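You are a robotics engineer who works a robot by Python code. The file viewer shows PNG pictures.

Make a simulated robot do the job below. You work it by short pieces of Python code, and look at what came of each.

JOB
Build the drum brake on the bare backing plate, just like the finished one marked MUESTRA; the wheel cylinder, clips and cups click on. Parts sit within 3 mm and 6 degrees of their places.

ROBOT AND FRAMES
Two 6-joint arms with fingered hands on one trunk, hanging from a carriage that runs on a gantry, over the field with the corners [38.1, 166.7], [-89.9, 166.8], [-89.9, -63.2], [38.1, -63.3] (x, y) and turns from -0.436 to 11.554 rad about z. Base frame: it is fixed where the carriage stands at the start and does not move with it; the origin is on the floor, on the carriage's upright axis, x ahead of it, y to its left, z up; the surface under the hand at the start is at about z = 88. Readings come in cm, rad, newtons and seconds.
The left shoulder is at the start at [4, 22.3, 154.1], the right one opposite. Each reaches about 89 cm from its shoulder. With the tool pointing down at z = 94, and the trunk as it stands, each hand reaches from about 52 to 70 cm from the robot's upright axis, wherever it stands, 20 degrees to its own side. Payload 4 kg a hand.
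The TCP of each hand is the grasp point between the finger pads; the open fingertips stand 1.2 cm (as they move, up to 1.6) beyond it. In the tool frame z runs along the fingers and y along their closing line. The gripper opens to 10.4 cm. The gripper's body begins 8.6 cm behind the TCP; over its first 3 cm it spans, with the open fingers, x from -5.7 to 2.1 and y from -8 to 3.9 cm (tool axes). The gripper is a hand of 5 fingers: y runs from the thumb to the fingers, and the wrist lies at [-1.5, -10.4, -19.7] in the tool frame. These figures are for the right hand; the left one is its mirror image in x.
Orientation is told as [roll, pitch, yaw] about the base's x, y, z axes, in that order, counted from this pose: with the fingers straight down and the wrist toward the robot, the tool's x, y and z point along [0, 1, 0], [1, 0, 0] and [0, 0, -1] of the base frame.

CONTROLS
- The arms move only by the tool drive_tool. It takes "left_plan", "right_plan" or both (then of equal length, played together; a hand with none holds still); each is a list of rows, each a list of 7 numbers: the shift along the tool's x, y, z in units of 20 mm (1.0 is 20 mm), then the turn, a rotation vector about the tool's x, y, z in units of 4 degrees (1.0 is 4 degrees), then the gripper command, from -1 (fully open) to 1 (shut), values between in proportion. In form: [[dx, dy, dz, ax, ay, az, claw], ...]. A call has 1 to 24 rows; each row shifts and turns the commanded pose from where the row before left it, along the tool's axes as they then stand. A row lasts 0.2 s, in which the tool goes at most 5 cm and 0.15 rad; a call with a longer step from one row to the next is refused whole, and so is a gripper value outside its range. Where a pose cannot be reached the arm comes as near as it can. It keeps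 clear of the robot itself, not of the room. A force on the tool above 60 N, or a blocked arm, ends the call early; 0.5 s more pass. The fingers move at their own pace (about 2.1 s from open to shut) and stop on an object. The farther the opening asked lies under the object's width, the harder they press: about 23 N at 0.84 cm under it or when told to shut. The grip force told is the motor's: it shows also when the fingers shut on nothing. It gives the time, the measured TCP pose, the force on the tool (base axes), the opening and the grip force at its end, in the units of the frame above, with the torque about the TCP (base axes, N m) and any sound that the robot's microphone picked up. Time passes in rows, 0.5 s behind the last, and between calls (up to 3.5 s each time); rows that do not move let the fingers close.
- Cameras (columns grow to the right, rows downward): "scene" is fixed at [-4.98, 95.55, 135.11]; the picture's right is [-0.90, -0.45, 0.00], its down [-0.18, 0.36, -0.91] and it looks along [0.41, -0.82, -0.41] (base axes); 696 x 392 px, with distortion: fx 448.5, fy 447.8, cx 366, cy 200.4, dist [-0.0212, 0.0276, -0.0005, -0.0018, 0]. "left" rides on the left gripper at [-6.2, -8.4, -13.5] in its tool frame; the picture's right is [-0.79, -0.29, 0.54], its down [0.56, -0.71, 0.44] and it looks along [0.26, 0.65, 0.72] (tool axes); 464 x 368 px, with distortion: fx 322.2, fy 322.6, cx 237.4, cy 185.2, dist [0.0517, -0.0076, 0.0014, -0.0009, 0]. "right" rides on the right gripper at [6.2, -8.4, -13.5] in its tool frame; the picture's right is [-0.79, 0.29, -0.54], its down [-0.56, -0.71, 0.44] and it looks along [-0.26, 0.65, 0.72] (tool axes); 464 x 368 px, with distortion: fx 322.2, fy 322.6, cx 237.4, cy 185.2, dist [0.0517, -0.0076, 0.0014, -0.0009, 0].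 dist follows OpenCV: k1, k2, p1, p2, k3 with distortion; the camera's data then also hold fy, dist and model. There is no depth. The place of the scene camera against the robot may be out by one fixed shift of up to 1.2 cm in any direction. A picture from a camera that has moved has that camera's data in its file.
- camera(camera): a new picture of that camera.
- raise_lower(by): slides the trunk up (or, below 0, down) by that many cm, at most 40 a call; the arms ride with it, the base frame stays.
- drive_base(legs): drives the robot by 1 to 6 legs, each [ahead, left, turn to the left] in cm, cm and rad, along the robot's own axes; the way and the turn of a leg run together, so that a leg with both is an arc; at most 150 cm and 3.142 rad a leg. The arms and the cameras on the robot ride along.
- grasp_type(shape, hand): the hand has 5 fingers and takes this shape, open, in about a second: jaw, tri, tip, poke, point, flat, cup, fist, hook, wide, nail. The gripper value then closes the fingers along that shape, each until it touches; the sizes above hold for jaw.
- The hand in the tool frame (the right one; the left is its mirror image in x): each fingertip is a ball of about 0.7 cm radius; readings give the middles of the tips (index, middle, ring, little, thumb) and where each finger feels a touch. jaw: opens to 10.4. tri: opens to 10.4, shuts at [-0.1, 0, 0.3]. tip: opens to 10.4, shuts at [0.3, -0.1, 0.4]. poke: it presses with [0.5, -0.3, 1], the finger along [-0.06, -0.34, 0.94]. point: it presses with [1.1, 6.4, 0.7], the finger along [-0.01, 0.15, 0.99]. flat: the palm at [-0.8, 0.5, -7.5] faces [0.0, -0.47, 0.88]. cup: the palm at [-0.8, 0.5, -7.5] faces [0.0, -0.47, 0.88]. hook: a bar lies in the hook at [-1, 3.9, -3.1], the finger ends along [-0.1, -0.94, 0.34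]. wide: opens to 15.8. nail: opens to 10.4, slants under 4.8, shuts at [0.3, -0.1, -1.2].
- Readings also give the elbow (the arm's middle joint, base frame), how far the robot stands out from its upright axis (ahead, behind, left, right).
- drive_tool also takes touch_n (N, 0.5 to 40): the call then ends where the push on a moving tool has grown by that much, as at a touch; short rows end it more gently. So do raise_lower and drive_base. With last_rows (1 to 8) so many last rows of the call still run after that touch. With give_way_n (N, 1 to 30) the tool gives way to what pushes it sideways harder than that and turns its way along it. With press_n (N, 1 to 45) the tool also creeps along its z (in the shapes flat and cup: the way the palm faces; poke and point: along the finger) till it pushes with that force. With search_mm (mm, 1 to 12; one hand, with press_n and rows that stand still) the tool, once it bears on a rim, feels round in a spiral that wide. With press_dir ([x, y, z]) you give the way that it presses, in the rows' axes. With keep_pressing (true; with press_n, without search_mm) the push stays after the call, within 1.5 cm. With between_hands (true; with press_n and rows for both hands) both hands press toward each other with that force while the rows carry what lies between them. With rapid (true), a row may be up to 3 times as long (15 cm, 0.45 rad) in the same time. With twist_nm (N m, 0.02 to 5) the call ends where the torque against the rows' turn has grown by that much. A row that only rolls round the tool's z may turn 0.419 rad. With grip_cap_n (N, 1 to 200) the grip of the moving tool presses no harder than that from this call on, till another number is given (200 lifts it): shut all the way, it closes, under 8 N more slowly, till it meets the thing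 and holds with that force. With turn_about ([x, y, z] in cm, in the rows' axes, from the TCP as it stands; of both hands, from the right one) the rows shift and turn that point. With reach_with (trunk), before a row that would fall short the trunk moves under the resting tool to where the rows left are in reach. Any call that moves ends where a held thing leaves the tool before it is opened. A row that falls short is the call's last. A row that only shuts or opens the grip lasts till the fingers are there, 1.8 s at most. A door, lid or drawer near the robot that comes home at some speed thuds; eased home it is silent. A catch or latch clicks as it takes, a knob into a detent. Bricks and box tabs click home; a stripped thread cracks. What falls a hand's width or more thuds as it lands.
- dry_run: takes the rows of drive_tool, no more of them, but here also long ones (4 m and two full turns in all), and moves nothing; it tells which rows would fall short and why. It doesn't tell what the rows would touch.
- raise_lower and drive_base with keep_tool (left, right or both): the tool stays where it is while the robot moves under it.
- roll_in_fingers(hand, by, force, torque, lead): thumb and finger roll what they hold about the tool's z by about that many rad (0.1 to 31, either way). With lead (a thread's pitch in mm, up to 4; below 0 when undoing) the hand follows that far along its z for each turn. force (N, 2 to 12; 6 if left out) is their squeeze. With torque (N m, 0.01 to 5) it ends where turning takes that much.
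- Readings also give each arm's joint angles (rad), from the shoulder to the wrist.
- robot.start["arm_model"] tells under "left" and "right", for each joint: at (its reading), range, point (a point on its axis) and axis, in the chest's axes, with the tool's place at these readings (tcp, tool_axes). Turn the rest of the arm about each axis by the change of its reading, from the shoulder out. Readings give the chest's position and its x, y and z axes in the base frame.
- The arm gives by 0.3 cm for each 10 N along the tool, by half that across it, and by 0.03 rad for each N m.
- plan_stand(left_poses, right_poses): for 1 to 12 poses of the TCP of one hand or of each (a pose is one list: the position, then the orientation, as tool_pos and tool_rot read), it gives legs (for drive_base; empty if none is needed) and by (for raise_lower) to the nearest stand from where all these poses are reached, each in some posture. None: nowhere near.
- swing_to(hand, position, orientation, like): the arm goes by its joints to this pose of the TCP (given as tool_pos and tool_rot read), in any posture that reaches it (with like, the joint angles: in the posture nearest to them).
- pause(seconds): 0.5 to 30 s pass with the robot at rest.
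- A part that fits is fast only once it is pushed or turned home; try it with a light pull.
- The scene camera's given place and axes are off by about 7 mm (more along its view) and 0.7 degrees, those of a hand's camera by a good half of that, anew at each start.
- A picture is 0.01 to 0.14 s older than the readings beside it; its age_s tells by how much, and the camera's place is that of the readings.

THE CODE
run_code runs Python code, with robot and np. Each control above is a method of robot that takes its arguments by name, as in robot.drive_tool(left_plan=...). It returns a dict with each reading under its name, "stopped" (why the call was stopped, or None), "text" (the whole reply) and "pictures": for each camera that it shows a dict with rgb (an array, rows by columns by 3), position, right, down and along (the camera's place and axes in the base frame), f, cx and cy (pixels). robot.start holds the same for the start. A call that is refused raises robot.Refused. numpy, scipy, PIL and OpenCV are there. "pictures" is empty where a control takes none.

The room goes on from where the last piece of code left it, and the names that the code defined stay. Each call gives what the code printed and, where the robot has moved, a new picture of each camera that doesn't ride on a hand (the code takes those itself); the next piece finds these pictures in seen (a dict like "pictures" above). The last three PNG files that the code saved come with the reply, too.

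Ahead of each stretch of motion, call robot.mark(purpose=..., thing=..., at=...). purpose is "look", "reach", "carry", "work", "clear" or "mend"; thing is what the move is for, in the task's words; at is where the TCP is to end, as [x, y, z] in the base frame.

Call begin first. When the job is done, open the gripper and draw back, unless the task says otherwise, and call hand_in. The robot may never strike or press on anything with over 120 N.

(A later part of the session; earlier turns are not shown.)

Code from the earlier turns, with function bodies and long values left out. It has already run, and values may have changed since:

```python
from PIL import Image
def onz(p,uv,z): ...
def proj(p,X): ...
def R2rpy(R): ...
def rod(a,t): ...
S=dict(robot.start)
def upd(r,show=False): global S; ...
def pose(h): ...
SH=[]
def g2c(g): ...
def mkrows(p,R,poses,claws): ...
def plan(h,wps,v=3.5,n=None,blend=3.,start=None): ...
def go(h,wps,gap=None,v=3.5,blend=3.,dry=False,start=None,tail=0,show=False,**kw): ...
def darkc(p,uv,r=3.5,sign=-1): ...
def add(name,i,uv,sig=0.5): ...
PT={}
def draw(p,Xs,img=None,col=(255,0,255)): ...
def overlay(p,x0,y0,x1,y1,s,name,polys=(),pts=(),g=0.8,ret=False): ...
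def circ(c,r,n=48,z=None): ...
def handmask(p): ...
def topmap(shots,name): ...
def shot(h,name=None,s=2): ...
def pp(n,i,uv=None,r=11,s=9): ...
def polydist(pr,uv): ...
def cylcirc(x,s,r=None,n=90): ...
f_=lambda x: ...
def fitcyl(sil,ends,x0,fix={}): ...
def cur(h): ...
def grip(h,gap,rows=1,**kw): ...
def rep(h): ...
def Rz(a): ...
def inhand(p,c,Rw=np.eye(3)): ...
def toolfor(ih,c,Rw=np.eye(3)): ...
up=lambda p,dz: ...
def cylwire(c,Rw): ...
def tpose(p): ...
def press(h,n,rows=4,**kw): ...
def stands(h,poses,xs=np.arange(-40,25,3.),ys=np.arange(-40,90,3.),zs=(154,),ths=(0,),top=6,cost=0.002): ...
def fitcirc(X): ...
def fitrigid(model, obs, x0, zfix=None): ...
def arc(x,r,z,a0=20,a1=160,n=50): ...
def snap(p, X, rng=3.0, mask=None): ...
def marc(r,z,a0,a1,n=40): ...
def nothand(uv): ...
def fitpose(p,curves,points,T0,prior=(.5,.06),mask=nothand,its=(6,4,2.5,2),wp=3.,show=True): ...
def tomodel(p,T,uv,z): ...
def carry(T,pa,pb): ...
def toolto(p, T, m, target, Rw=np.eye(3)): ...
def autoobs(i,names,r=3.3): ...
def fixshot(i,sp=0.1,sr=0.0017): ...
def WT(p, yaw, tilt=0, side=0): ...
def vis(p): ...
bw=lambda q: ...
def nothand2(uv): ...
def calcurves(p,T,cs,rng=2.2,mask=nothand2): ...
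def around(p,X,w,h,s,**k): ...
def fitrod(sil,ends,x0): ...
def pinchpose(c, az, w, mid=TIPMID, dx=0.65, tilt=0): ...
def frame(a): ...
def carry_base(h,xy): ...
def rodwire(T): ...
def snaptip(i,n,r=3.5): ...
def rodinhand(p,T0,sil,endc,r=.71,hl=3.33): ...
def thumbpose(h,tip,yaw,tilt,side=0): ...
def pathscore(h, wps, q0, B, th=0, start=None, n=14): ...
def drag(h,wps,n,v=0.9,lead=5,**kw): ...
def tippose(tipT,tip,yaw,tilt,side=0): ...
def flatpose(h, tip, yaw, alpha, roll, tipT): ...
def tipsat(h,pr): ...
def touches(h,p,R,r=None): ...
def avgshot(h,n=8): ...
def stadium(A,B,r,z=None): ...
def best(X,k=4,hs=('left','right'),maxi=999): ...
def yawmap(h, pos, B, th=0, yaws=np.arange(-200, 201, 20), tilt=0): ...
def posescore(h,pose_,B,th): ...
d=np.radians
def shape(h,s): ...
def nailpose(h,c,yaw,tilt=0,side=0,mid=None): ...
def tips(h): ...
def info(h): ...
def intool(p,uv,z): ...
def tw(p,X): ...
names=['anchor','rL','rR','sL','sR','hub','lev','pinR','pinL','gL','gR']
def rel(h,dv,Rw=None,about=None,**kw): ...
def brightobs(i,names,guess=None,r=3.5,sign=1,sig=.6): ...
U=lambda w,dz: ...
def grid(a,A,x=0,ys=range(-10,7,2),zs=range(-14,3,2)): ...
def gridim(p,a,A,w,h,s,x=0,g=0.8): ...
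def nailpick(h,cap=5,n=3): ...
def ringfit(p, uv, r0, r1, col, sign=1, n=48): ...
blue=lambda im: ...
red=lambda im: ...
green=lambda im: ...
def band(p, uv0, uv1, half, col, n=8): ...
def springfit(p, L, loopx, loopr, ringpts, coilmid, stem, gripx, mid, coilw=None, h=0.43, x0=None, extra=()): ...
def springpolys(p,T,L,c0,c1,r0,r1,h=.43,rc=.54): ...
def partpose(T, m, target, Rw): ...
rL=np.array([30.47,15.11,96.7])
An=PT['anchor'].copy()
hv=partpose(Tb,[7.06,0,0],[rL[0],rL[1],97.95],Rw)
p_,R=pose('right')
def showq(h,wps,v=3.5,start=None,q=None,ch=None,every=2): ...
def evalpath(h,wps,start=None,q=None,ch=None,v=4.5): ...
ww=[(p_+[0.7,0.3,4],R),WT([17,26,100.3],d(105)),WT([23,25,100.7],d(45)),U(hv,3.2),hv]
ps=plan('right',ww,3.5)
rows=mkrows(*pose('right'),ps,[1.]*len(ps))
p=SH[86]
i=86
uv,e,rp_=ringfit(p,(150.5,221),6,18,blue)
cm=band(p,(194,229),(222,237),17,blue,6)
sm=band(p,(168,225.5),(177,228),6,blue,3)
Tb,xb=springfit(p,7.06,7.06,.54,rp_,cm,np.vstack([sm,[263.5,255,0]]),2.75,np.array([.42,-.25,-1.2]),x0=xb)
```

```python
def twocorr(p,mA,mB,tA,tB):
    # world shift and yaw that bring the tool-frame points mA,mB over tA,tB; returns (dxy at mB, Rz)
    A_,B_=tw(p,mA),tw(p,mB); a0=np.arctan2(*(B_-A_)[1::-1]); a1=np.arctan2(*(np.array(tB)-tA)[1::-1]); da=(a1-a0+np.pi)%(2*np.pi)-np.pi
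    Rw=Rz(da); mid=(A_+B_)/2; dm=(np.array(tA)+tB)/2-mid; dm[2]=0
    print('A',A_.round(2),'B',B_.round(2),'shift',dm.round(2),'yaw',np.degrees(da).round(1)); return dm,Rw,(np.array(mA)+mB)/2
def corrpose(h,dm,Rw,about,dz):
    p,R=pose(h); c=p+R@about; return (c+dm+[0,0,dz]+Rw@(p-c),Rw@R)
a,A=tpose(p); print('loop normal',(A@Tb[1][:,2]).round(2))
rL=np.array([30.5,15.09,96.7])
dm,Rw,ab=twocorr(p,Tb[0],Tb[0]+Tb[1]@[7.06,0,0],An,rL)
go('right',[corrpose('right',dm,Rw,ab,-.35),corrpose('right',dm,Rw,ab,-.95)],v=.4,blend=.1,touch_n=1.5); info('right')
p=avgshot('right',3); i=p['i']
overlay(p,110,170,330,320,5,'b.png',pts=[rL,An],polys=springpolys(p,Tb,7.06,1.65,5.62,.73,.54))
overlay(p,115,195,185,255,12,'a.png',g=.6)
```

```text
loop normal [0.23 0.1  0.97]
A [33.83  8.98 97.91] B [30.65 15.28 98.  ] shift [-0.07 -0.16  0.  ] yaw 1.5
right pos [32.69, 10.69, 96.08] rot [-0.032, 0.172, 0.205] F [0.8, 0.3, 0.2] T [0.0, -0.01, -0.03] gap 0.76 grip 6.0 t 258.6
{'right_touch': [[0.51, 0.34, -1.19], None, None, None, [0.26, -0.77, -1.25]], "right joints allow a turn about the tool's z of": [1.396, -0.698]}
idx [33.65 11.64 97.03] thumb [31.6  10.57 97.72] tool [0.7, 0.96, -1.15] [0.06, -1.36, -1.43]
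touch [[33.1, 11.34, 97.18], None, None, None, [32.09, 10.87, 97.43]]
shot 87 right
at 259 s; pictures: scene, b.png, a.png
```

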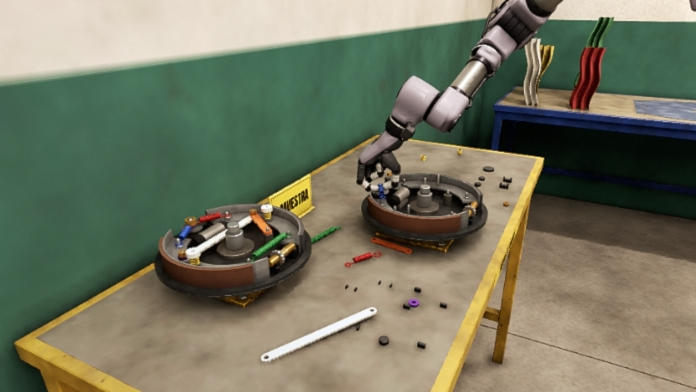

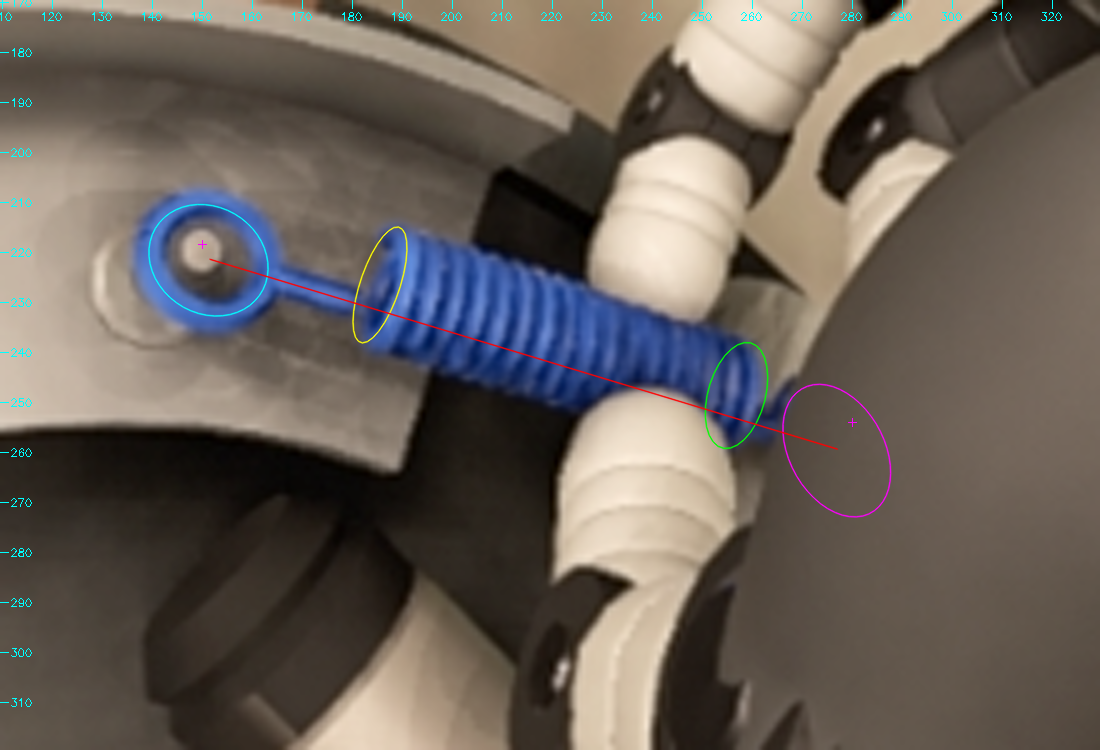

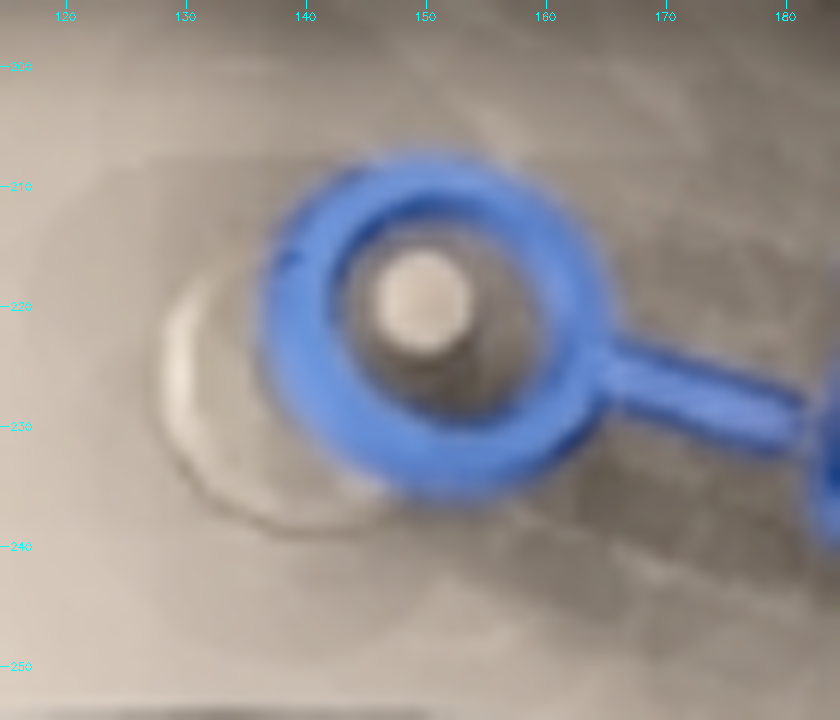

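```python
p_,R=pose('right')
go('right',[(p_+[.11,.05,-.2],R),(p_+[.11,.05,-1.25],R)],v=.35,blend=.1,touch_n=1.5); info('right')
p=avgshot('right',2); i=p['i']
overlay(p,110,170,330,320,5,'b.png',pts=[rL,An],polys=springpolys(p,Tb,7.06,1.65,5.62,.73,.54))
print(tw(p,Tb[0]).round(2),tw(p,Tb[0]+Tb[1]@[7.06,0,0]).round(2))
q=avgshot('scene',3); overlay(q,350,160,420,210,12,'a.png')
```

```text
STOPPED: stopped in row 6 (right hand): the force on the tool changed by as much as was asked; the commanded pose now lies on the row's line, as far along as the tool got
right pos [32.82, 10.85, 95.04] rot [-0.034, 0.17, 0.204] F [-0.6, -0.6, 0.4] T [0.02, -0.05, 0.0] gap 0.8 grip 5.8 t 260.4
{'right_touch': [[0.43, 0.35, -1.15], None, None, None, [0.23, -0.82, -1.29]], "right joints allow a turn about the tool's z of": [1.571, -0.698], 'stopped in row 6 (right hand)': "the force on the tool changed by as much as was asked; the commanded pose now lies on the row's line, as far along as the tool got"}
idx [33.7  11.81 96.03] thumb [31.61 10.8  96.56] tool [0.72, 0.87, -1.18] [0.15, -1.43, -1.3]
touch [[33.25, 11.42, 96.1], None, None, None, [32.19, 11.0, 96.44]]
shot 88 right
[33.81  8.89 95.85] [30.51 15.13 95.96]
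shot 89 scene
at 260 s; pictures: scene, b.png, a.png
```

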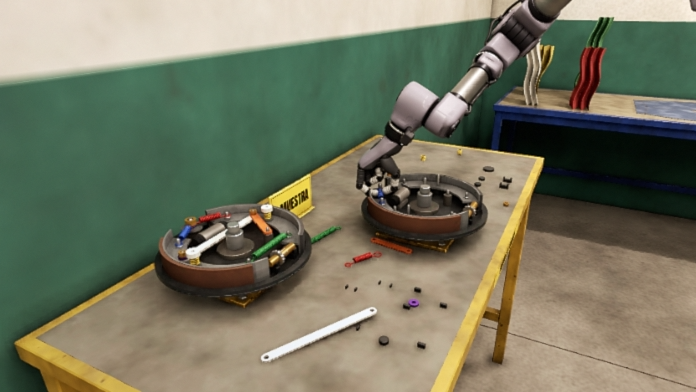

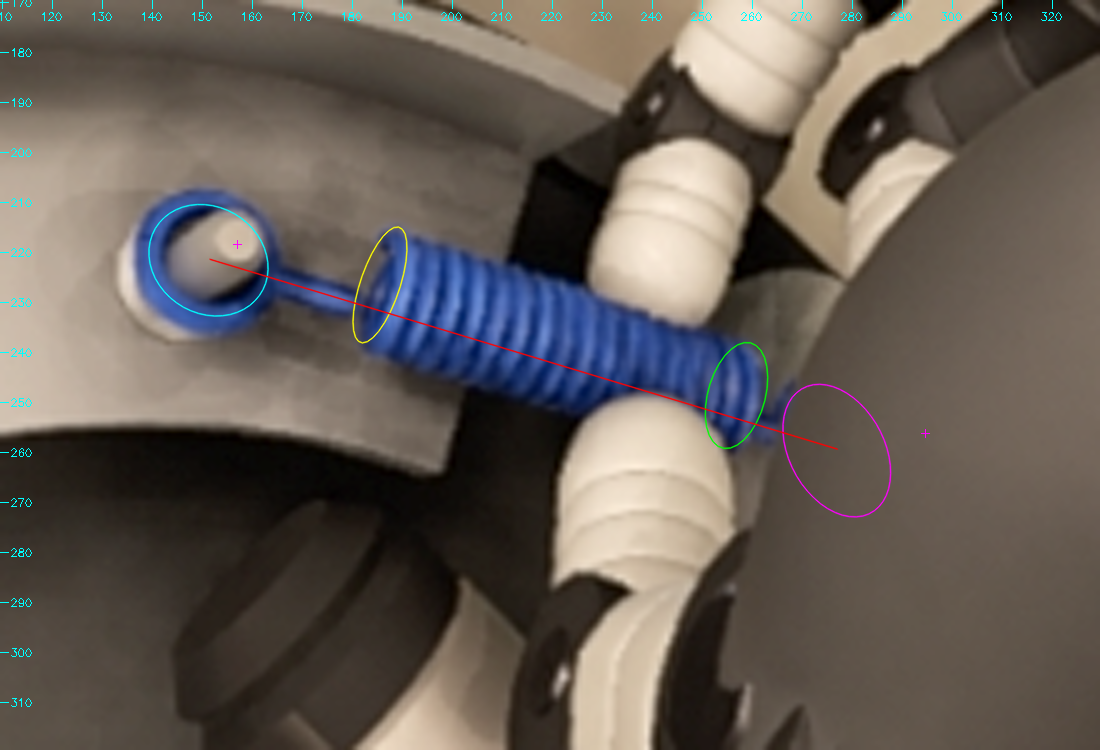

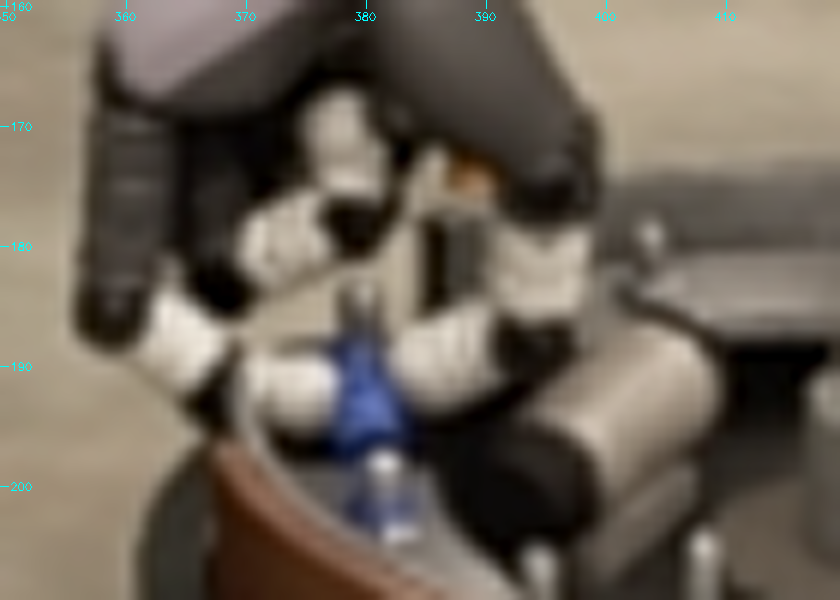

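```python
r1=PT['rloop1'].copy(); r2=PT['rloop2'].copy(); q=SH[74]
print(onz(q,(347.7,264.3),88.2),onz(q,(376.8,254),88.2),r1,r2)
ur=(r1-r2)/np.linalg.norm(r1-r2); azr=np.degrees(np.arctan2(ur[1],ur[0])); gr_=r2+2.35*ur; print(azr,gr_)
# for blue: big->small azimuth -84, hand yaw 171
ywr=azr+360-(-84.0+360-171)-360; ywr=azr-(-84.0)+171-360 if azr+84+171>180 else azr+255; print(ywr)
rR=PT['rR']; azp=np.degrees(np.arctan2(*(rR-An)[1::-1])); print(azp,azp+255-360 if azp+255>180 else azp+255)
```

```text
[30.8482639  29.95577468 88.2       ] [27.38306298 23.83714401 88.2       ] [30.78176201 29.85682626 88.18573122] [27.75433412 23.43464216 88.19335101]
64.76073489625782 [28.75637184 25.5602983  88.19082896]
-40.239265103742184
-118.5471417219384 136.4528582780616
at 260 s; pictures: none, as the robot has not moved
```

```python
r2=np.array([27.38,23.84,88.2]); r1=np.array([30.83,29.94,88.2]); ur=(r1-r2)/np.linalg.norm(r1-r2); azr=np.degrees(np.arctan2(ur[1],ur[0])); gr_=r2+2.35*ur
NMID=np.array([.40,-.17,-1.22])
pkr=nailpose('right',[gr_[0],gr_[1],89.1],azr+74,mid=NMID); print(pkr[0],azr+74)
p_,R=pose('right'); pl=nailpose('right',[32.72,6.8,98.4],-44.5,tilt=-6,mid=NMID)
for mid in ([31,18,100],[27,22,100],[24,24,100.3]):
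    for yw in (45,70):
        ww=[(p_+[0,0,3.5],R),WT(mid,d(yw)),U(pkr,9.5),U(pkr,3)]
        s1,q1,dq=evalpath('right',ww)
        w2=[U(pkr,11.5),WT(mid,d(yw)),WT([31,12,100.3],d(-5)),U(pl,2.3),pl]
        print(mid,yw,round(s1,2),round(dq,2),[np.round(x,2) for x in evalpath('right',w2,start=U(pkr,3),q=q1)])
```

```text
[28.70297204 26.28715165 87.88      ] 134.5086381968298
[31, 18, 100] 45 0.42 0.31 [np.float64(0.45), array([-0.53,  0.84,  0.  ,  1.84,  0.3 , -1.54,  2.21]), np.float64(0.33)]
[31, 18, 100] 70 0.26 0.42 [np.float64(0.24), array([-0.53,  0.84,  0.  ,  1.84,  0.3 , -1.54,  2.21]), np.float64(0.42)]
[27, 22, 100] 45 0.44 0.26 [np.float64(0.46), array([-0.53,  0.84,  0.  ,  1.84,  0.3 , -1.54,  2.21]), np.float64(0.27)]
[27, 22, 100] 70 0.41 0.29 [np.float64(0.46), array([-0.53,  0.84,  0.  ,  1.84,  0.3 , -1.54,  2.21]), np.float64(0.29)]
[24, 24, 100.3] 45 0.44 0.25 [np.float64(0.46), array([-0.53,  0.84,  0.  ,  1.84,  0.3 , -1.54,  2.21]), np.float64(0.26)]
[24, 24, 100.3] 70 0.42 0.26 [np.float64(0.46), array([-0.53,  0.84,  0.  ,  1.84,  0.3 , -1.54,  2.21]), np.float64(0.27)]
at 260 s; pictures: none, as the robot has not moved
```

```python
robot.mark(purpose='clear',thing='blue spring',at=[32.8,10.9,99])
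grip('right',2.1,rows=2); info('right')
p=avgshot('right',2); overlay(p,110,170,330,320,4,'b.png',pts=[rL,An])
p_,R=pose('right')
robot.mark(purpose='reach',thing='red spring',at=(pkr[0]-[0,0,.3]).round(1).tolist())
go('right',[(p_+[0,0,4],R),WT([28,21,100],d(60)),U(pkr,9.5),U(pkr,3.2)],v=3.5,gap=2.2); info('right')
p=avgshot('right',3); overlay(p,60,130,360,368,3,'a.png',polys=[circ(r2,.73),circ(r1,.54)])
q=avgshot('scene',3); overlay(q,350,160,430,220,10,'c.png')
```

```text
right pos [32.82, 10.85, 95.05] rot [-0.034, 0.17, 0.204] F [-0.6, 0.1, -0.9] T [0.01, -0.01, 0.01] gap 2.19 grip 0.1 t 262.1
{'left_mean force': [-0.02, 0.04, -0.29], 'right_mean force': [0.25, 0.12, 0.16], "right joints allow a turn about the tool's z of": [1.571, -0.698]}
idx [34.57 11.95 95.85] thumb [31.16 10.68 96.72] tool [0.68, 1.77, -1.14] [0.12, -1.92, -1.37]
shot 90 right
right pos [28.7, 26.29, 91.33] rot [0.001, -0.004, 2.348] F [0.3, 0.3, 0.1] T [0.01, 0.01, -0.01] gap 2.19 grip 0.0 t 267.4
{"right joints allow a turn about the tool's z of": [4.363, -1.396]}
idx [26.98 27.07 92.48] thumb [29.97 24.83 92.69] tool [0.68, 1.77, -1.14] [0.12, -1.92, -1.37]
shot 91 right
shot 92 scene
at 267 s; pictures: scene, b.png, a.png, c.png
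```

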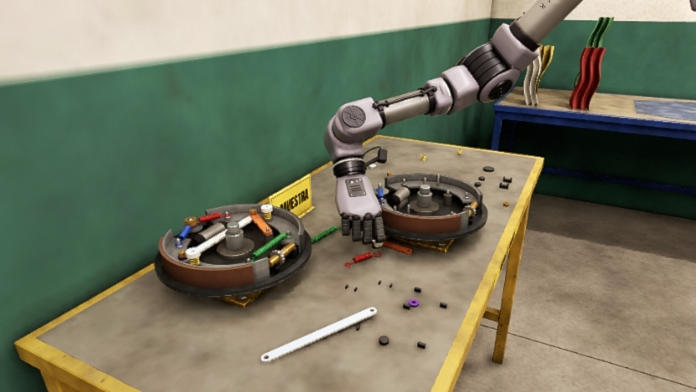

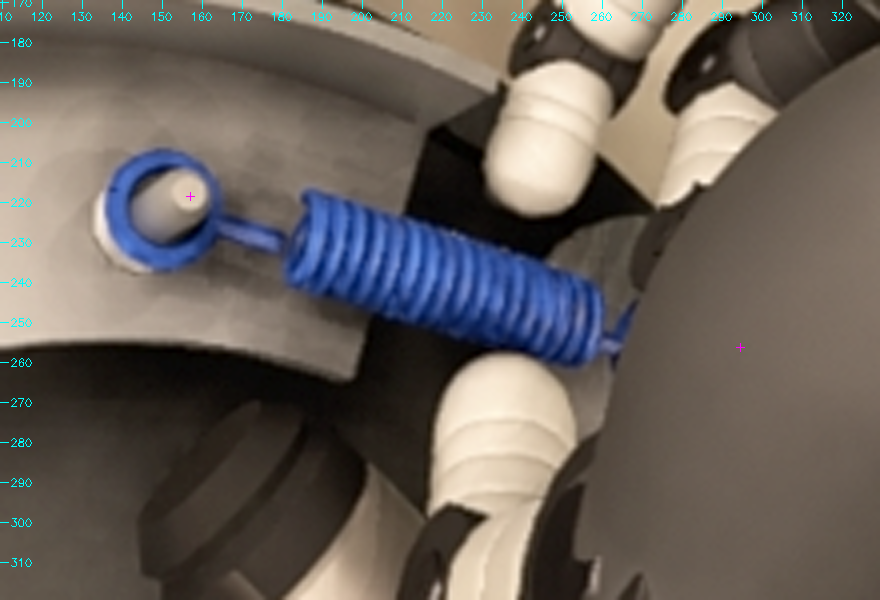

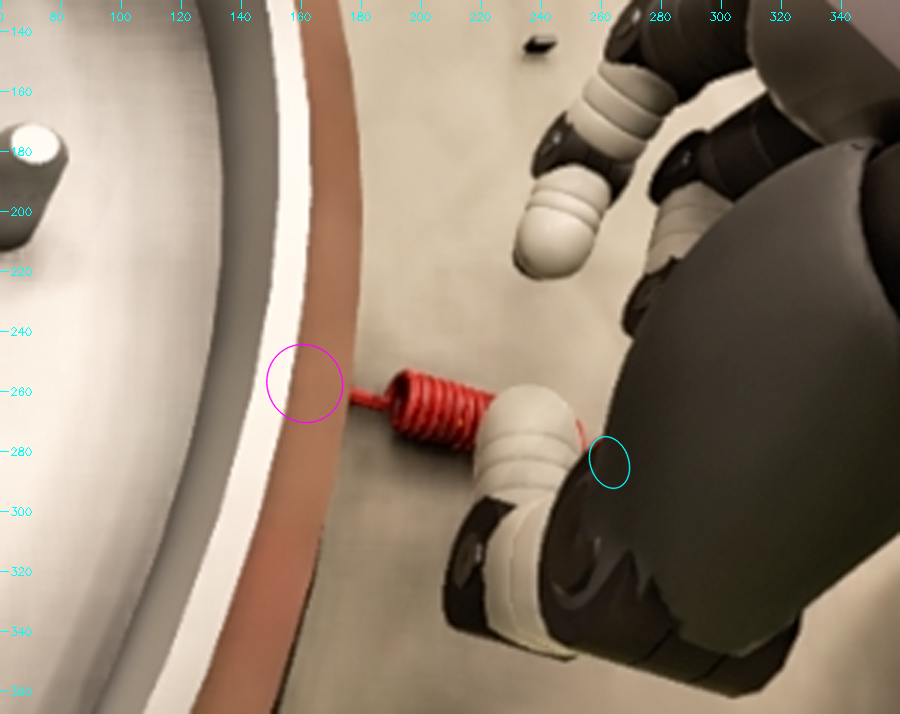

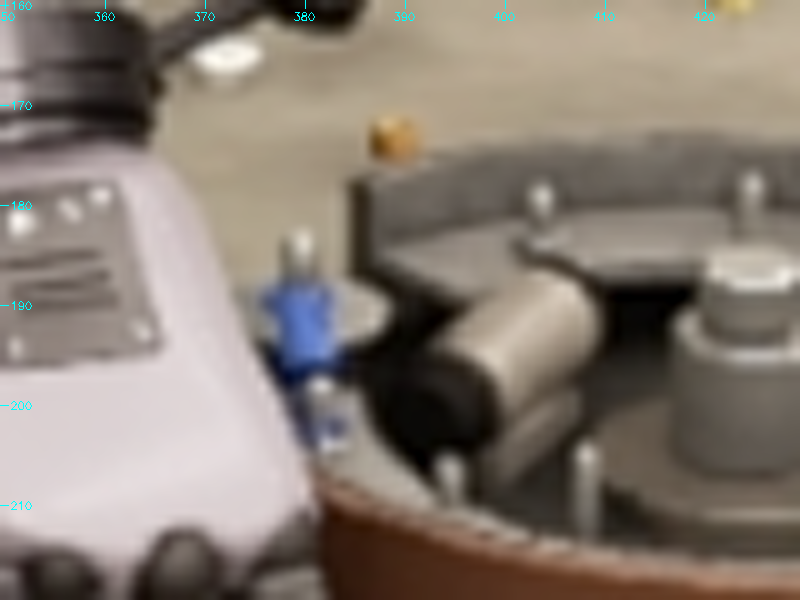

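```python
p=SH[91]; e=onz(p,(194.5,264),88.62); cm=band(p,(199,265),(213,268),16,red,4); X=onz(p,cm[:,:2],88.62); print(e,r2+1.65*ur,X,(X-r2)@np.array([-ur[1],ur[0],0]),(e-r2)@ur)
off=((X-r2)@np.array([-ur[1],ur[0],0])).mean(); gr_=r2+((e-r2)@ur+0.75)*ur+off*np.array([-ur[1],ur[0],0]); print(gr_)
r=go('right',[nailpose('right',[gr_[0],gr_[1],89.05],azr+74,mid=NMID)],v=1.1,touch_n=2.5); info('right')
if not r.get('stopped'):
    nailpick('right',6)
```

```text
[28.36270537 25.42521701 88.62      ] [28.19228235 25.27620938 88.2       ] [[28.38322019 25.75819711 88.62      ]
 [28.51564604 26.03285729 88.62      ]
 [28.63032697 26.32613115 88.62      ]
 [28.78642152 26.59531318 88.62      ]] [0.07108086 0.09102654 0.1355813  0.13222818] 1.8635986468869417
[28.57310145 26.16786567 88.2       ]
right pos [28.74, 26.46, 87.69] rot [0.001, -0.004, 2.348] F [0.4, -0.1, -0.3] T [0.05, 0.03, 0.02] gap 2.19 grip 0.1 t 269.3
{"right joints allow a turn about the tool's z of": [4.189, -0.524]}
idx [27.02 27.24 88.84] thumb [30.01 25.   89.05] tool [0.68, 1.77, -1.14] [0.12, -1.92, -1.37]
right pos [28.8, 26.4, 87.44] rot [0.001, -0.004, 2.348] F [0.2, 0.0, 2.7] T [-0.02, 0.0, -0.04] gap 2.17 grip 0.0 t 270.8
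{'left_mean force': [-0.09, 0.12, -0.13], 'right_mean force': [-0.11, -0.23, 1.69], 'right_touch': [[0.88, 1.52, -0.47], None, None, None, [0.52, -1.45, -0.53]], "right joints allow a turn about the tool's z of": [4.189, -0.349]}
right pos [29.02, 26.6, 87.43] rot [0.001, -0.004, 2.348] F [-0.8, -0.6, 2.3] T [-0.04, 0.02, -0.05] gap 0.98 grip 6.2 t 272.1
{'left_mean force': [0.19, 0.01, 0.13], 'right_mean force': [-0.37, -0.26, 2.39], 'right_touch': [[0.64, 0.69, -1.11], None, None, None, [0.31, -0.78, -1.37]], "right joints allow a turn about the tool's z of": [4.189, -0.349]}
idx [27.92 26.74 88.83] thumb [29.83 25.62 88.87] tool [0.69, 0.88, -1.4] [0.11, -1.26, -1.44]
touch [[28.08, 26.64, 88.54], None, None, None, [29.35, 25.82, 88.8]]
at 272 s; pictures: scene
```

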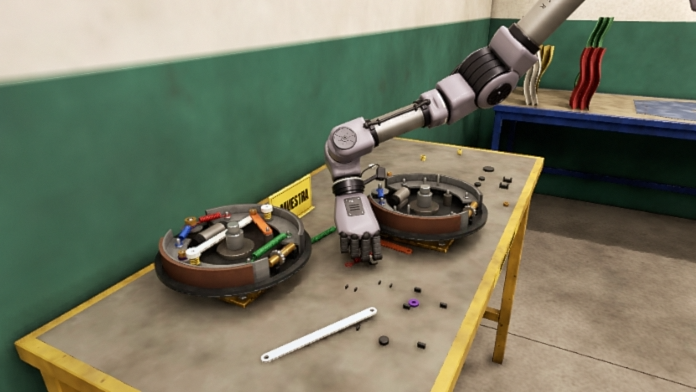

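```python
robot.mark(purpose='carry',thing='red spring',at=[32.6,6.4,95.2])
r=upd(robot.drive_tool(right_plan=[[0,0,-.4,0,0,0,1.]]*4+[[0,0,-1.1,0,0,0,1.]]*4)); info('right')
p=avgshot('right',4); overlay(p,140,170,330,320,5,'a.png')
q=avgshot('scene',4); Image.fromarray(around(q,S['right_tool_pos'],70,60,12)).save('c.png')
```

```text
right pos [28.8, 26.45, 99.28] rot [0.001, -0.003, 2.348] F [0.0, 0.5, 0.3] T [0.0, -0.01, 0.02] gap 0.67 grip 6.1 t 274.2
{'right_touch': [[0.48, 0.42, -1.24], None, None, None, [0.21, -0.72, -1.26]], "right joints allow a turn about the tool's z of": [3.491, -0.873]}
idx [ 27.64  26.68 100.51] thumb [ 29.7   25.52 100.57] tool [0.67, 0.98, -1.23] [0.01, -1.29, -1.29]
touch [[28.17, 26.41, 100.52], None, None, None, [29.16, 25.79, 100.54]]
shot 93 right
shot 94 scene
at 274 s; pictures: scene, a.png, c.png
```

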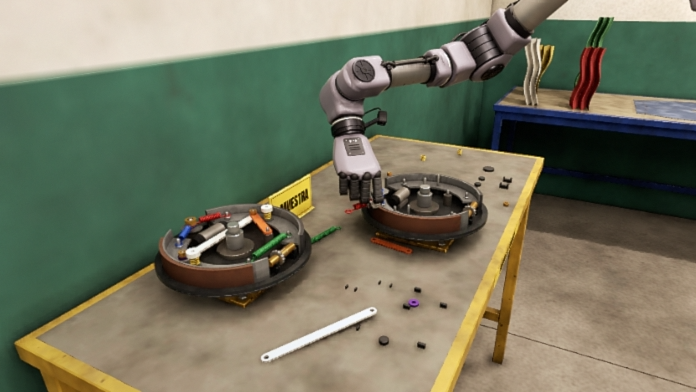

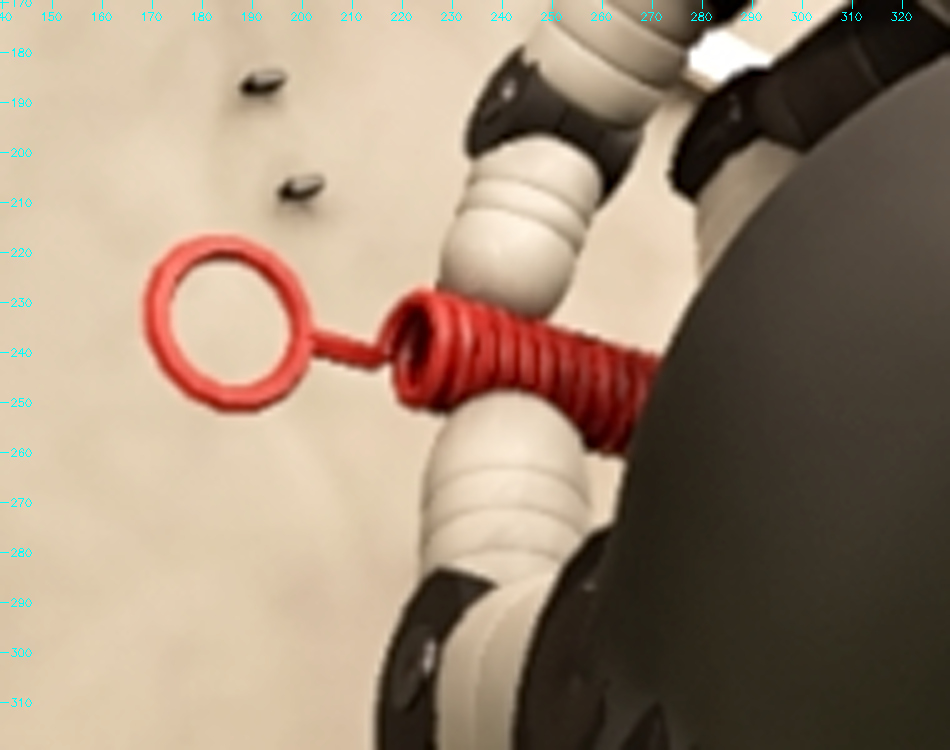

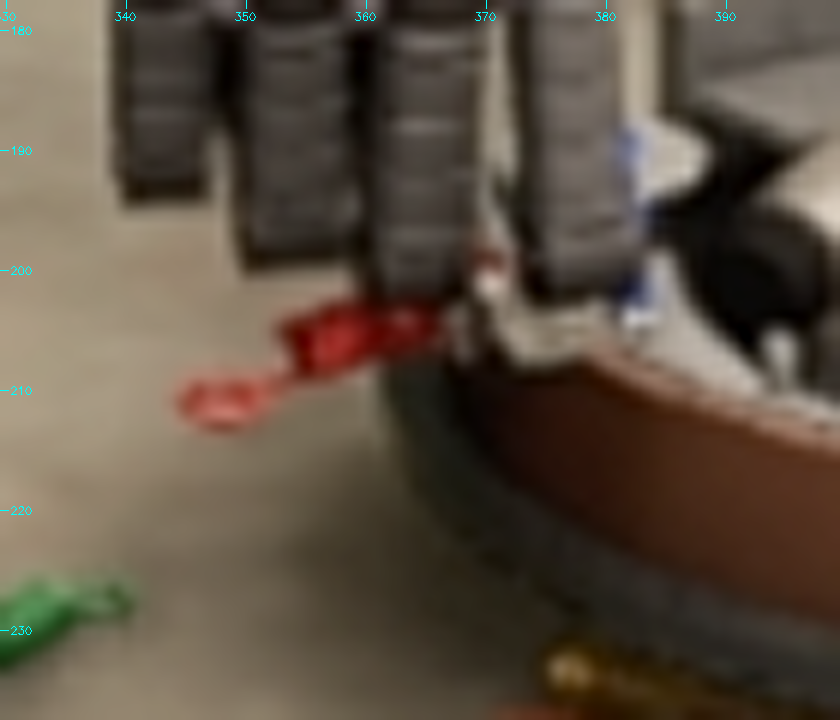

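```python
def redfit(p,x0=None,g0=(185,234)):
    uv,e,rp_=ringfit(p,g0,9,22,red); print(uv,e)
    sm=band(p,(205,238),(212,240),6,red,3)
    # upper outline of the coil and one full section
    g=red(p['rgbf']); top=[]
    for u in range(232,268,3):
        col=g[222:246,u-1:u+2].mean(1); k=np.argmax(col>35); top.append((u,222+k-1+(35-col[k-1])/(col[k]-col[k-1])))
    return uv,rp_,sm,np.array(top)
p=SH[93]; uv,rp_,sm,top=redfit(p); print(sm.round(1),top.round(1))
cm=np.array([[227,240,0],[261,249.6,0]])
g=red(p['rgbf']); print(g[228:256,227].round(),g[234:264,261].round())
Tr,xr=springfit(p,7.1,0,.73,rp_,cm,sm,2.6,np.array([.40,-.22,-1.24]),x0=np.r_[.4,-.2,-1.24,0,0,d(196)])
q=SH[94]; sm_w=tw(p,Tr[0]+Tr[1]@[7.1,0,0]); print('big',Tr[0].round(2),'small',(Tr[0]+Tr[1]@[7.1,0,0]).round(2),sm_w.round(2),proj(q,sm_w))
overlay(p,140,170,330,320,5,'a.png',polys=springpolys(p,Tr,7.1,1.86,5.8,.73,.54))
Image.fromarray(around(q,sm_w,50,40,16,polys=springpolys(p,Tr,7.1,1.86,5.8,.73,.54))).save('c.png')
```

```text
[185.240448   233.75715637] ((185.24044799804688, 233.7571563720703), (27.595478057861328, 31.616497039794922), 145.63059997558594)
[[204.9 238.3   5.7]
 [208.4 239.2   5.6]
 [212.  240.    5.6]] [[232.  226.1]
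 [235.  227.2]
 [238.  228.5]
 [241.  229.6]
 [244.  231.1]
 [247.  231.7]
 [250.  232.4]
 [253.  233.8]
 [256.  235. ]
 [259.  236. ]
 [262.  236.5]
 [265.  237.1]]
[114. 152. 168. 166. 159. 150. 141. 132. 128. 129. 136. 142. 147. 150. 149. 144. 136. 124. 110.  93.  75.  56.  45.  34.  26.  24.  26.  27.] [ 26.  26.  30.  42.  66.  93. 112. 118. 117. 112. 105.  99.  93.  89.  87.  86.  83.  78.  71.  63.  54.  44.  43.  44.  47.  44.  36.  29.  27.  28.]
x [ 0.56 -0.34 -1.17] [1.000e-01 2.000e-01 1.985e+02] rms 0.36 sd [0.007 0.02  0.018 0.017 0.015 0.008]
big [ 3.03 -1.16 -0.75] small [-3.7   1.09 -0.72] [ 30.74  29.95 100.19] [347.336439   209.44411877]
at 274 s; pictures: a.png, c.png
```

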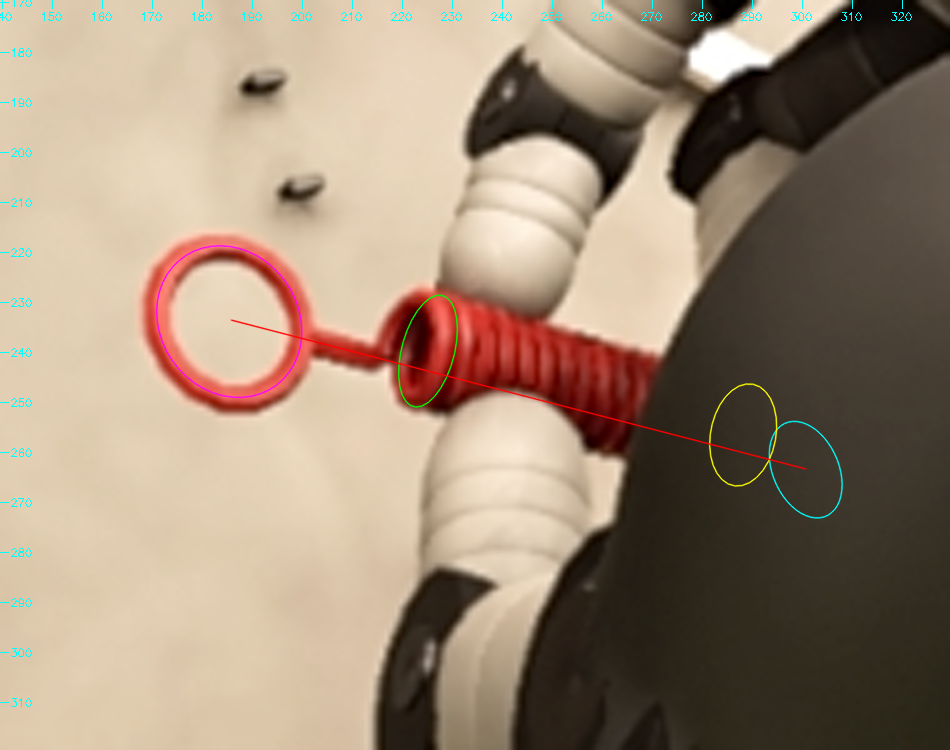

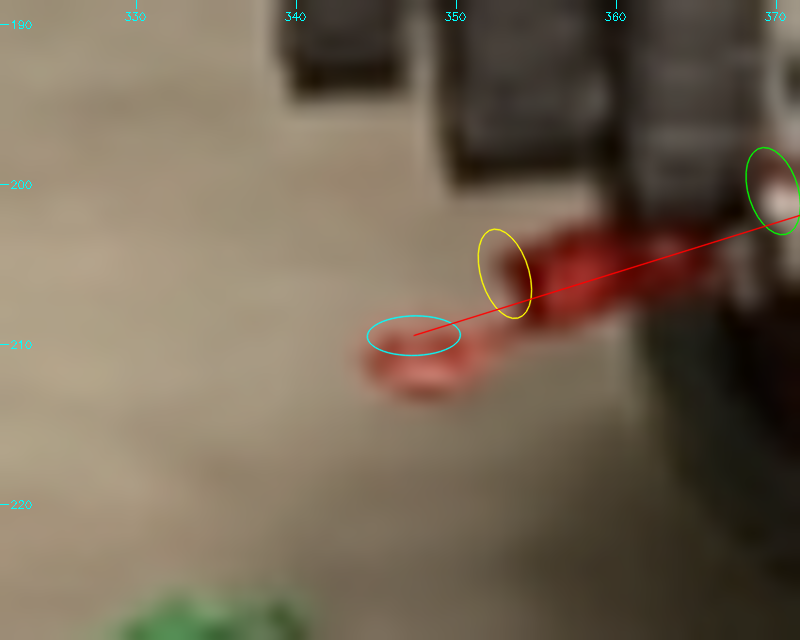

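```python
rR=PT['rR'].copy(); az=np.arctan2(*(rR-An)[1::-1]); u=np.array([np.cos(az),np.sin(az),0]); print(np.linalg.norm((rR-An)[:2]))
Rw=rod(u,d(-6))@Rz(az)
hv=partpose(Tr,[0,0,0],[An[0],An[1],98.0],Rw); print(hv[0],np.degrees(R2rpy(hv[1])),'thumb knuckle',(hv[0]+hv[1]@[0,-4.3,-1]).round(2))
ww=[WT([27.5,22,100.2],d(65)),WT([31,12,100.0],d(-5)),U(hv,2.2),hv]
print(evalpath('right',ww))
go('right',ww,v=3.5); info('right')
p=avgshot('right',4); i=p['i']; q=avgshot('scene',6)
overlay(p,0,0,464,368,2,'a.png',pts=[PT[n] for n in names],polys=springpolys(p,Tr,7.1,1.86,5.8,.73,.54))
overlay(p,140,170,330,320,5,'b.png',pts=[An],polys=springpolys(p,Tr,7.1,1.86,5.8,.73,.54))
Image.fromarray(around(q,rR,60,50,16,polys=springpolys(p,Tr,7.1,1.86,5.8,.73,.54),pts=[rR])).save('c.png')
```

```text
7.150016582421838
[32.34816709  5.97107859 97.25549041] [ -2.17843525   5.71033802 -47.18800026] thumb knuckle [29.54  9.06 98.68]
(np.float64(0.41001605360373583), array([-0.51143862,  0.84579005,  0.        ,  1.82908519,  0.33595178, -1.59195686,  2.21943075]), np.float64(0.2837530125445838))
right pos [32.25, 6.03, 97.37] rot [-0.037, 0.095, -0.829] F [0.4, -0.8, -0.7] T [-0.04, 0.02, -0.01] gap 0.76 grip 6.2 t 281.4
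{'right_touch': [[0.51, 0.42, -1.15], None, None, None, [0.21, -0.78, -1.17]], "right joints allow a turn about the tool's z of": [0.873, -0.873]}
idx [33.47  5.83 98.51] thumb [31.56  6.87 98.8 ] tool [0.72, 0.86, -1.25] [0.01, -1.21, -1.32]
touch [[33.01, 6.02, 98.46], None, None, None, [31.99, 6.69, 98.6]]
shot 95 right
shot 96 scene
at 281 s; pictures: scene, a.png, b.png, c.png
```

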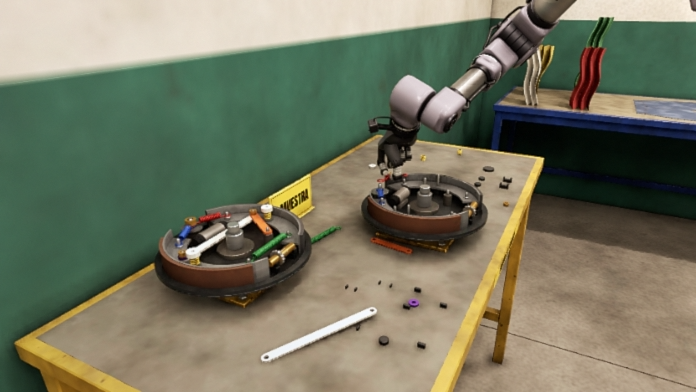

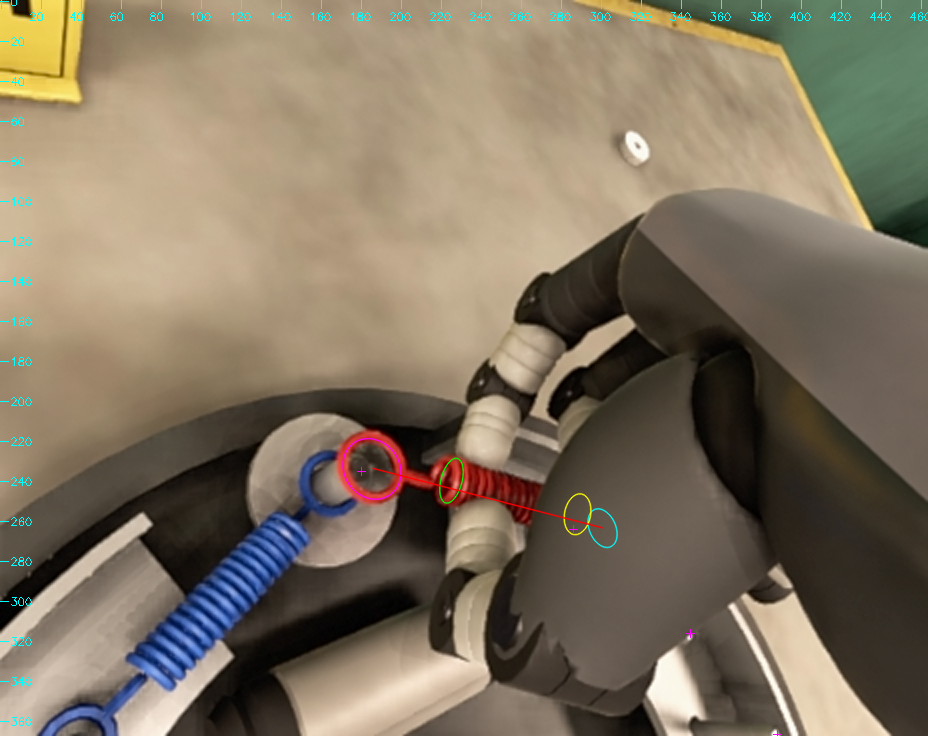

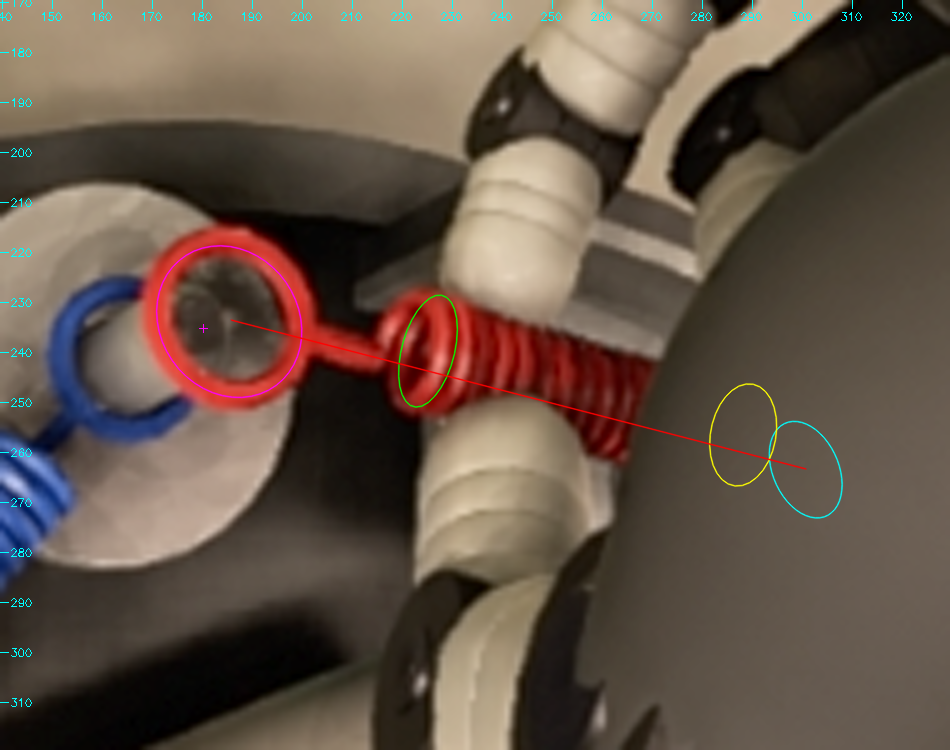

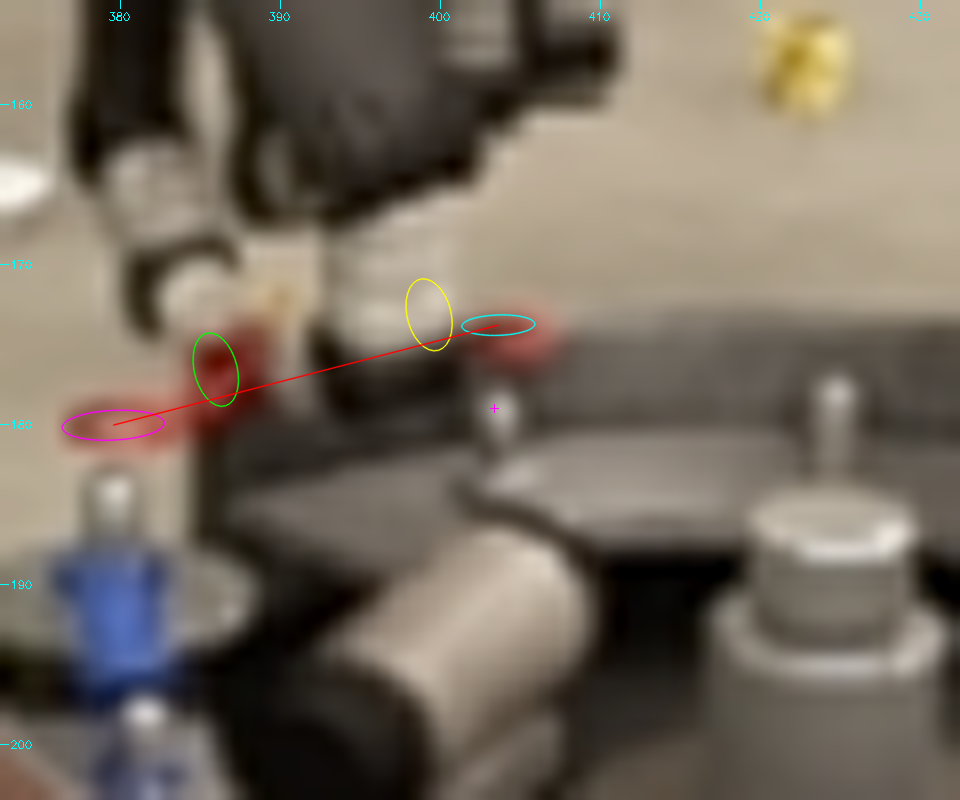

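```python
p=SH[95]; q=SH[96]; i=95
add('cup2',i,darkc(p,(318.5,73.5),2.5),.8); add('anchor',i,(179.2,234),1.0); add('sR',i,(344.5,318.5),1.5)
g=red(q['rgbf']); print(np.arange(400,410)); print(g[171:179,400:410].round()); print(np.arange(374,386)); print(g[177:184,374:386].round())
gg=q['rgbf'].mean(2); print(darkc(q,(403.6,179.3),1.8,1),darkc(q,(379.7,184),1.8,1),proj(q,rR),proj(q,An))
g=red(p['rgbf']); print(g[224:256,227].round(),g[234:266,261].round())
cg=np.array([161,244.5]); print(onz(p,cg,95.55))
fixshot(i,sp=.12,sr=.002)
overlay(p,115,195,215,295,9,'a.png',polys=[circ(An,2,z=95.55),circ(An,.3),circ(An,.73,z=95.7)])
```

```text
[400 401 402 403 404 405 406 407 408 409]
[[13. 14. 15. 16. 17. 18. 18. 17. 16. 16.]
 [13. 15. 18. 20. 24. 27. 27. 22. 17. 15.]
 [14. 18. 24. 31. 39. 47. 45. 34. 22. 14.]
 [14. 20. 31. 44. 58. 69. 66. 46. 25. 13.]
 [11. 18. 32. 46. 62. 71. 66. 45. 23. 12.]
 [ 8. 12. 22. 33. 43. 48. 43. 29. 16.  9.]
 [ 5.  6. 10. 16. 20. 21. 19. 14.  9.  7.]
 [ 4.  4.  6.  9. 10. 10.  8.  7.  6.  6.]]
[374 375 376 377 378 379 380 381 382 383 384 385]
[[14. 15. 16. 17. 19. 21. 23. 25. 26. 31. 44. 63.]
 [14. 15. 18. 22. 27. 32. 38. 43. 46. 50. 60. 74.]
 [14. 17. 23. 33. 42. 48. 56. 66. 73. 75. 74. 73.]
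 [15. 18. 28. 43. 55. 61. 69. 79. 87. 84. 72. 56.]
 [15. 18. 27. 41. 53. 60. 66. 72. 74. 67. 50. 33.]
 [15. 16. 20. 28. 35. 40. 43. 45. 45. 38. 26. 16.]
 [14. 15. 16. 17. 17. 19. 20. 22. 22. 19. 14.  8.]]
[403.79069768 179.40490602] [379.88075315 184.28661087] [403.40409892 179.00990092] [379.43986283 183.42270817]
[ 13.  14.  20.  40.  73. 108. 134. 146. 150. 149. 147. 146. 145. 144. 143. 139. 133. 126. 120. 116. 116. 118. 118. 117. 116. 114. 111. 101.  78.  48.  26.  16.] [14. 14. 15. 16. 18. 22. 32. 45. 57. 63. 66. 67. 66. 64. 62. 62. 61. 61. 61. 61. 60. 54. 56. 68. 77. 78. 65. 44. 26. 16. 12. 12.]
[33.84194736  9.19618632 95.55      ]
DP [-0.03 -0.07 -0.02] [-0.04 -0.01 -0.  ] [ 0.8  0.1 -0.2  0.8 -0.3 -1.6]
at 281 s; pictures: a.png
```

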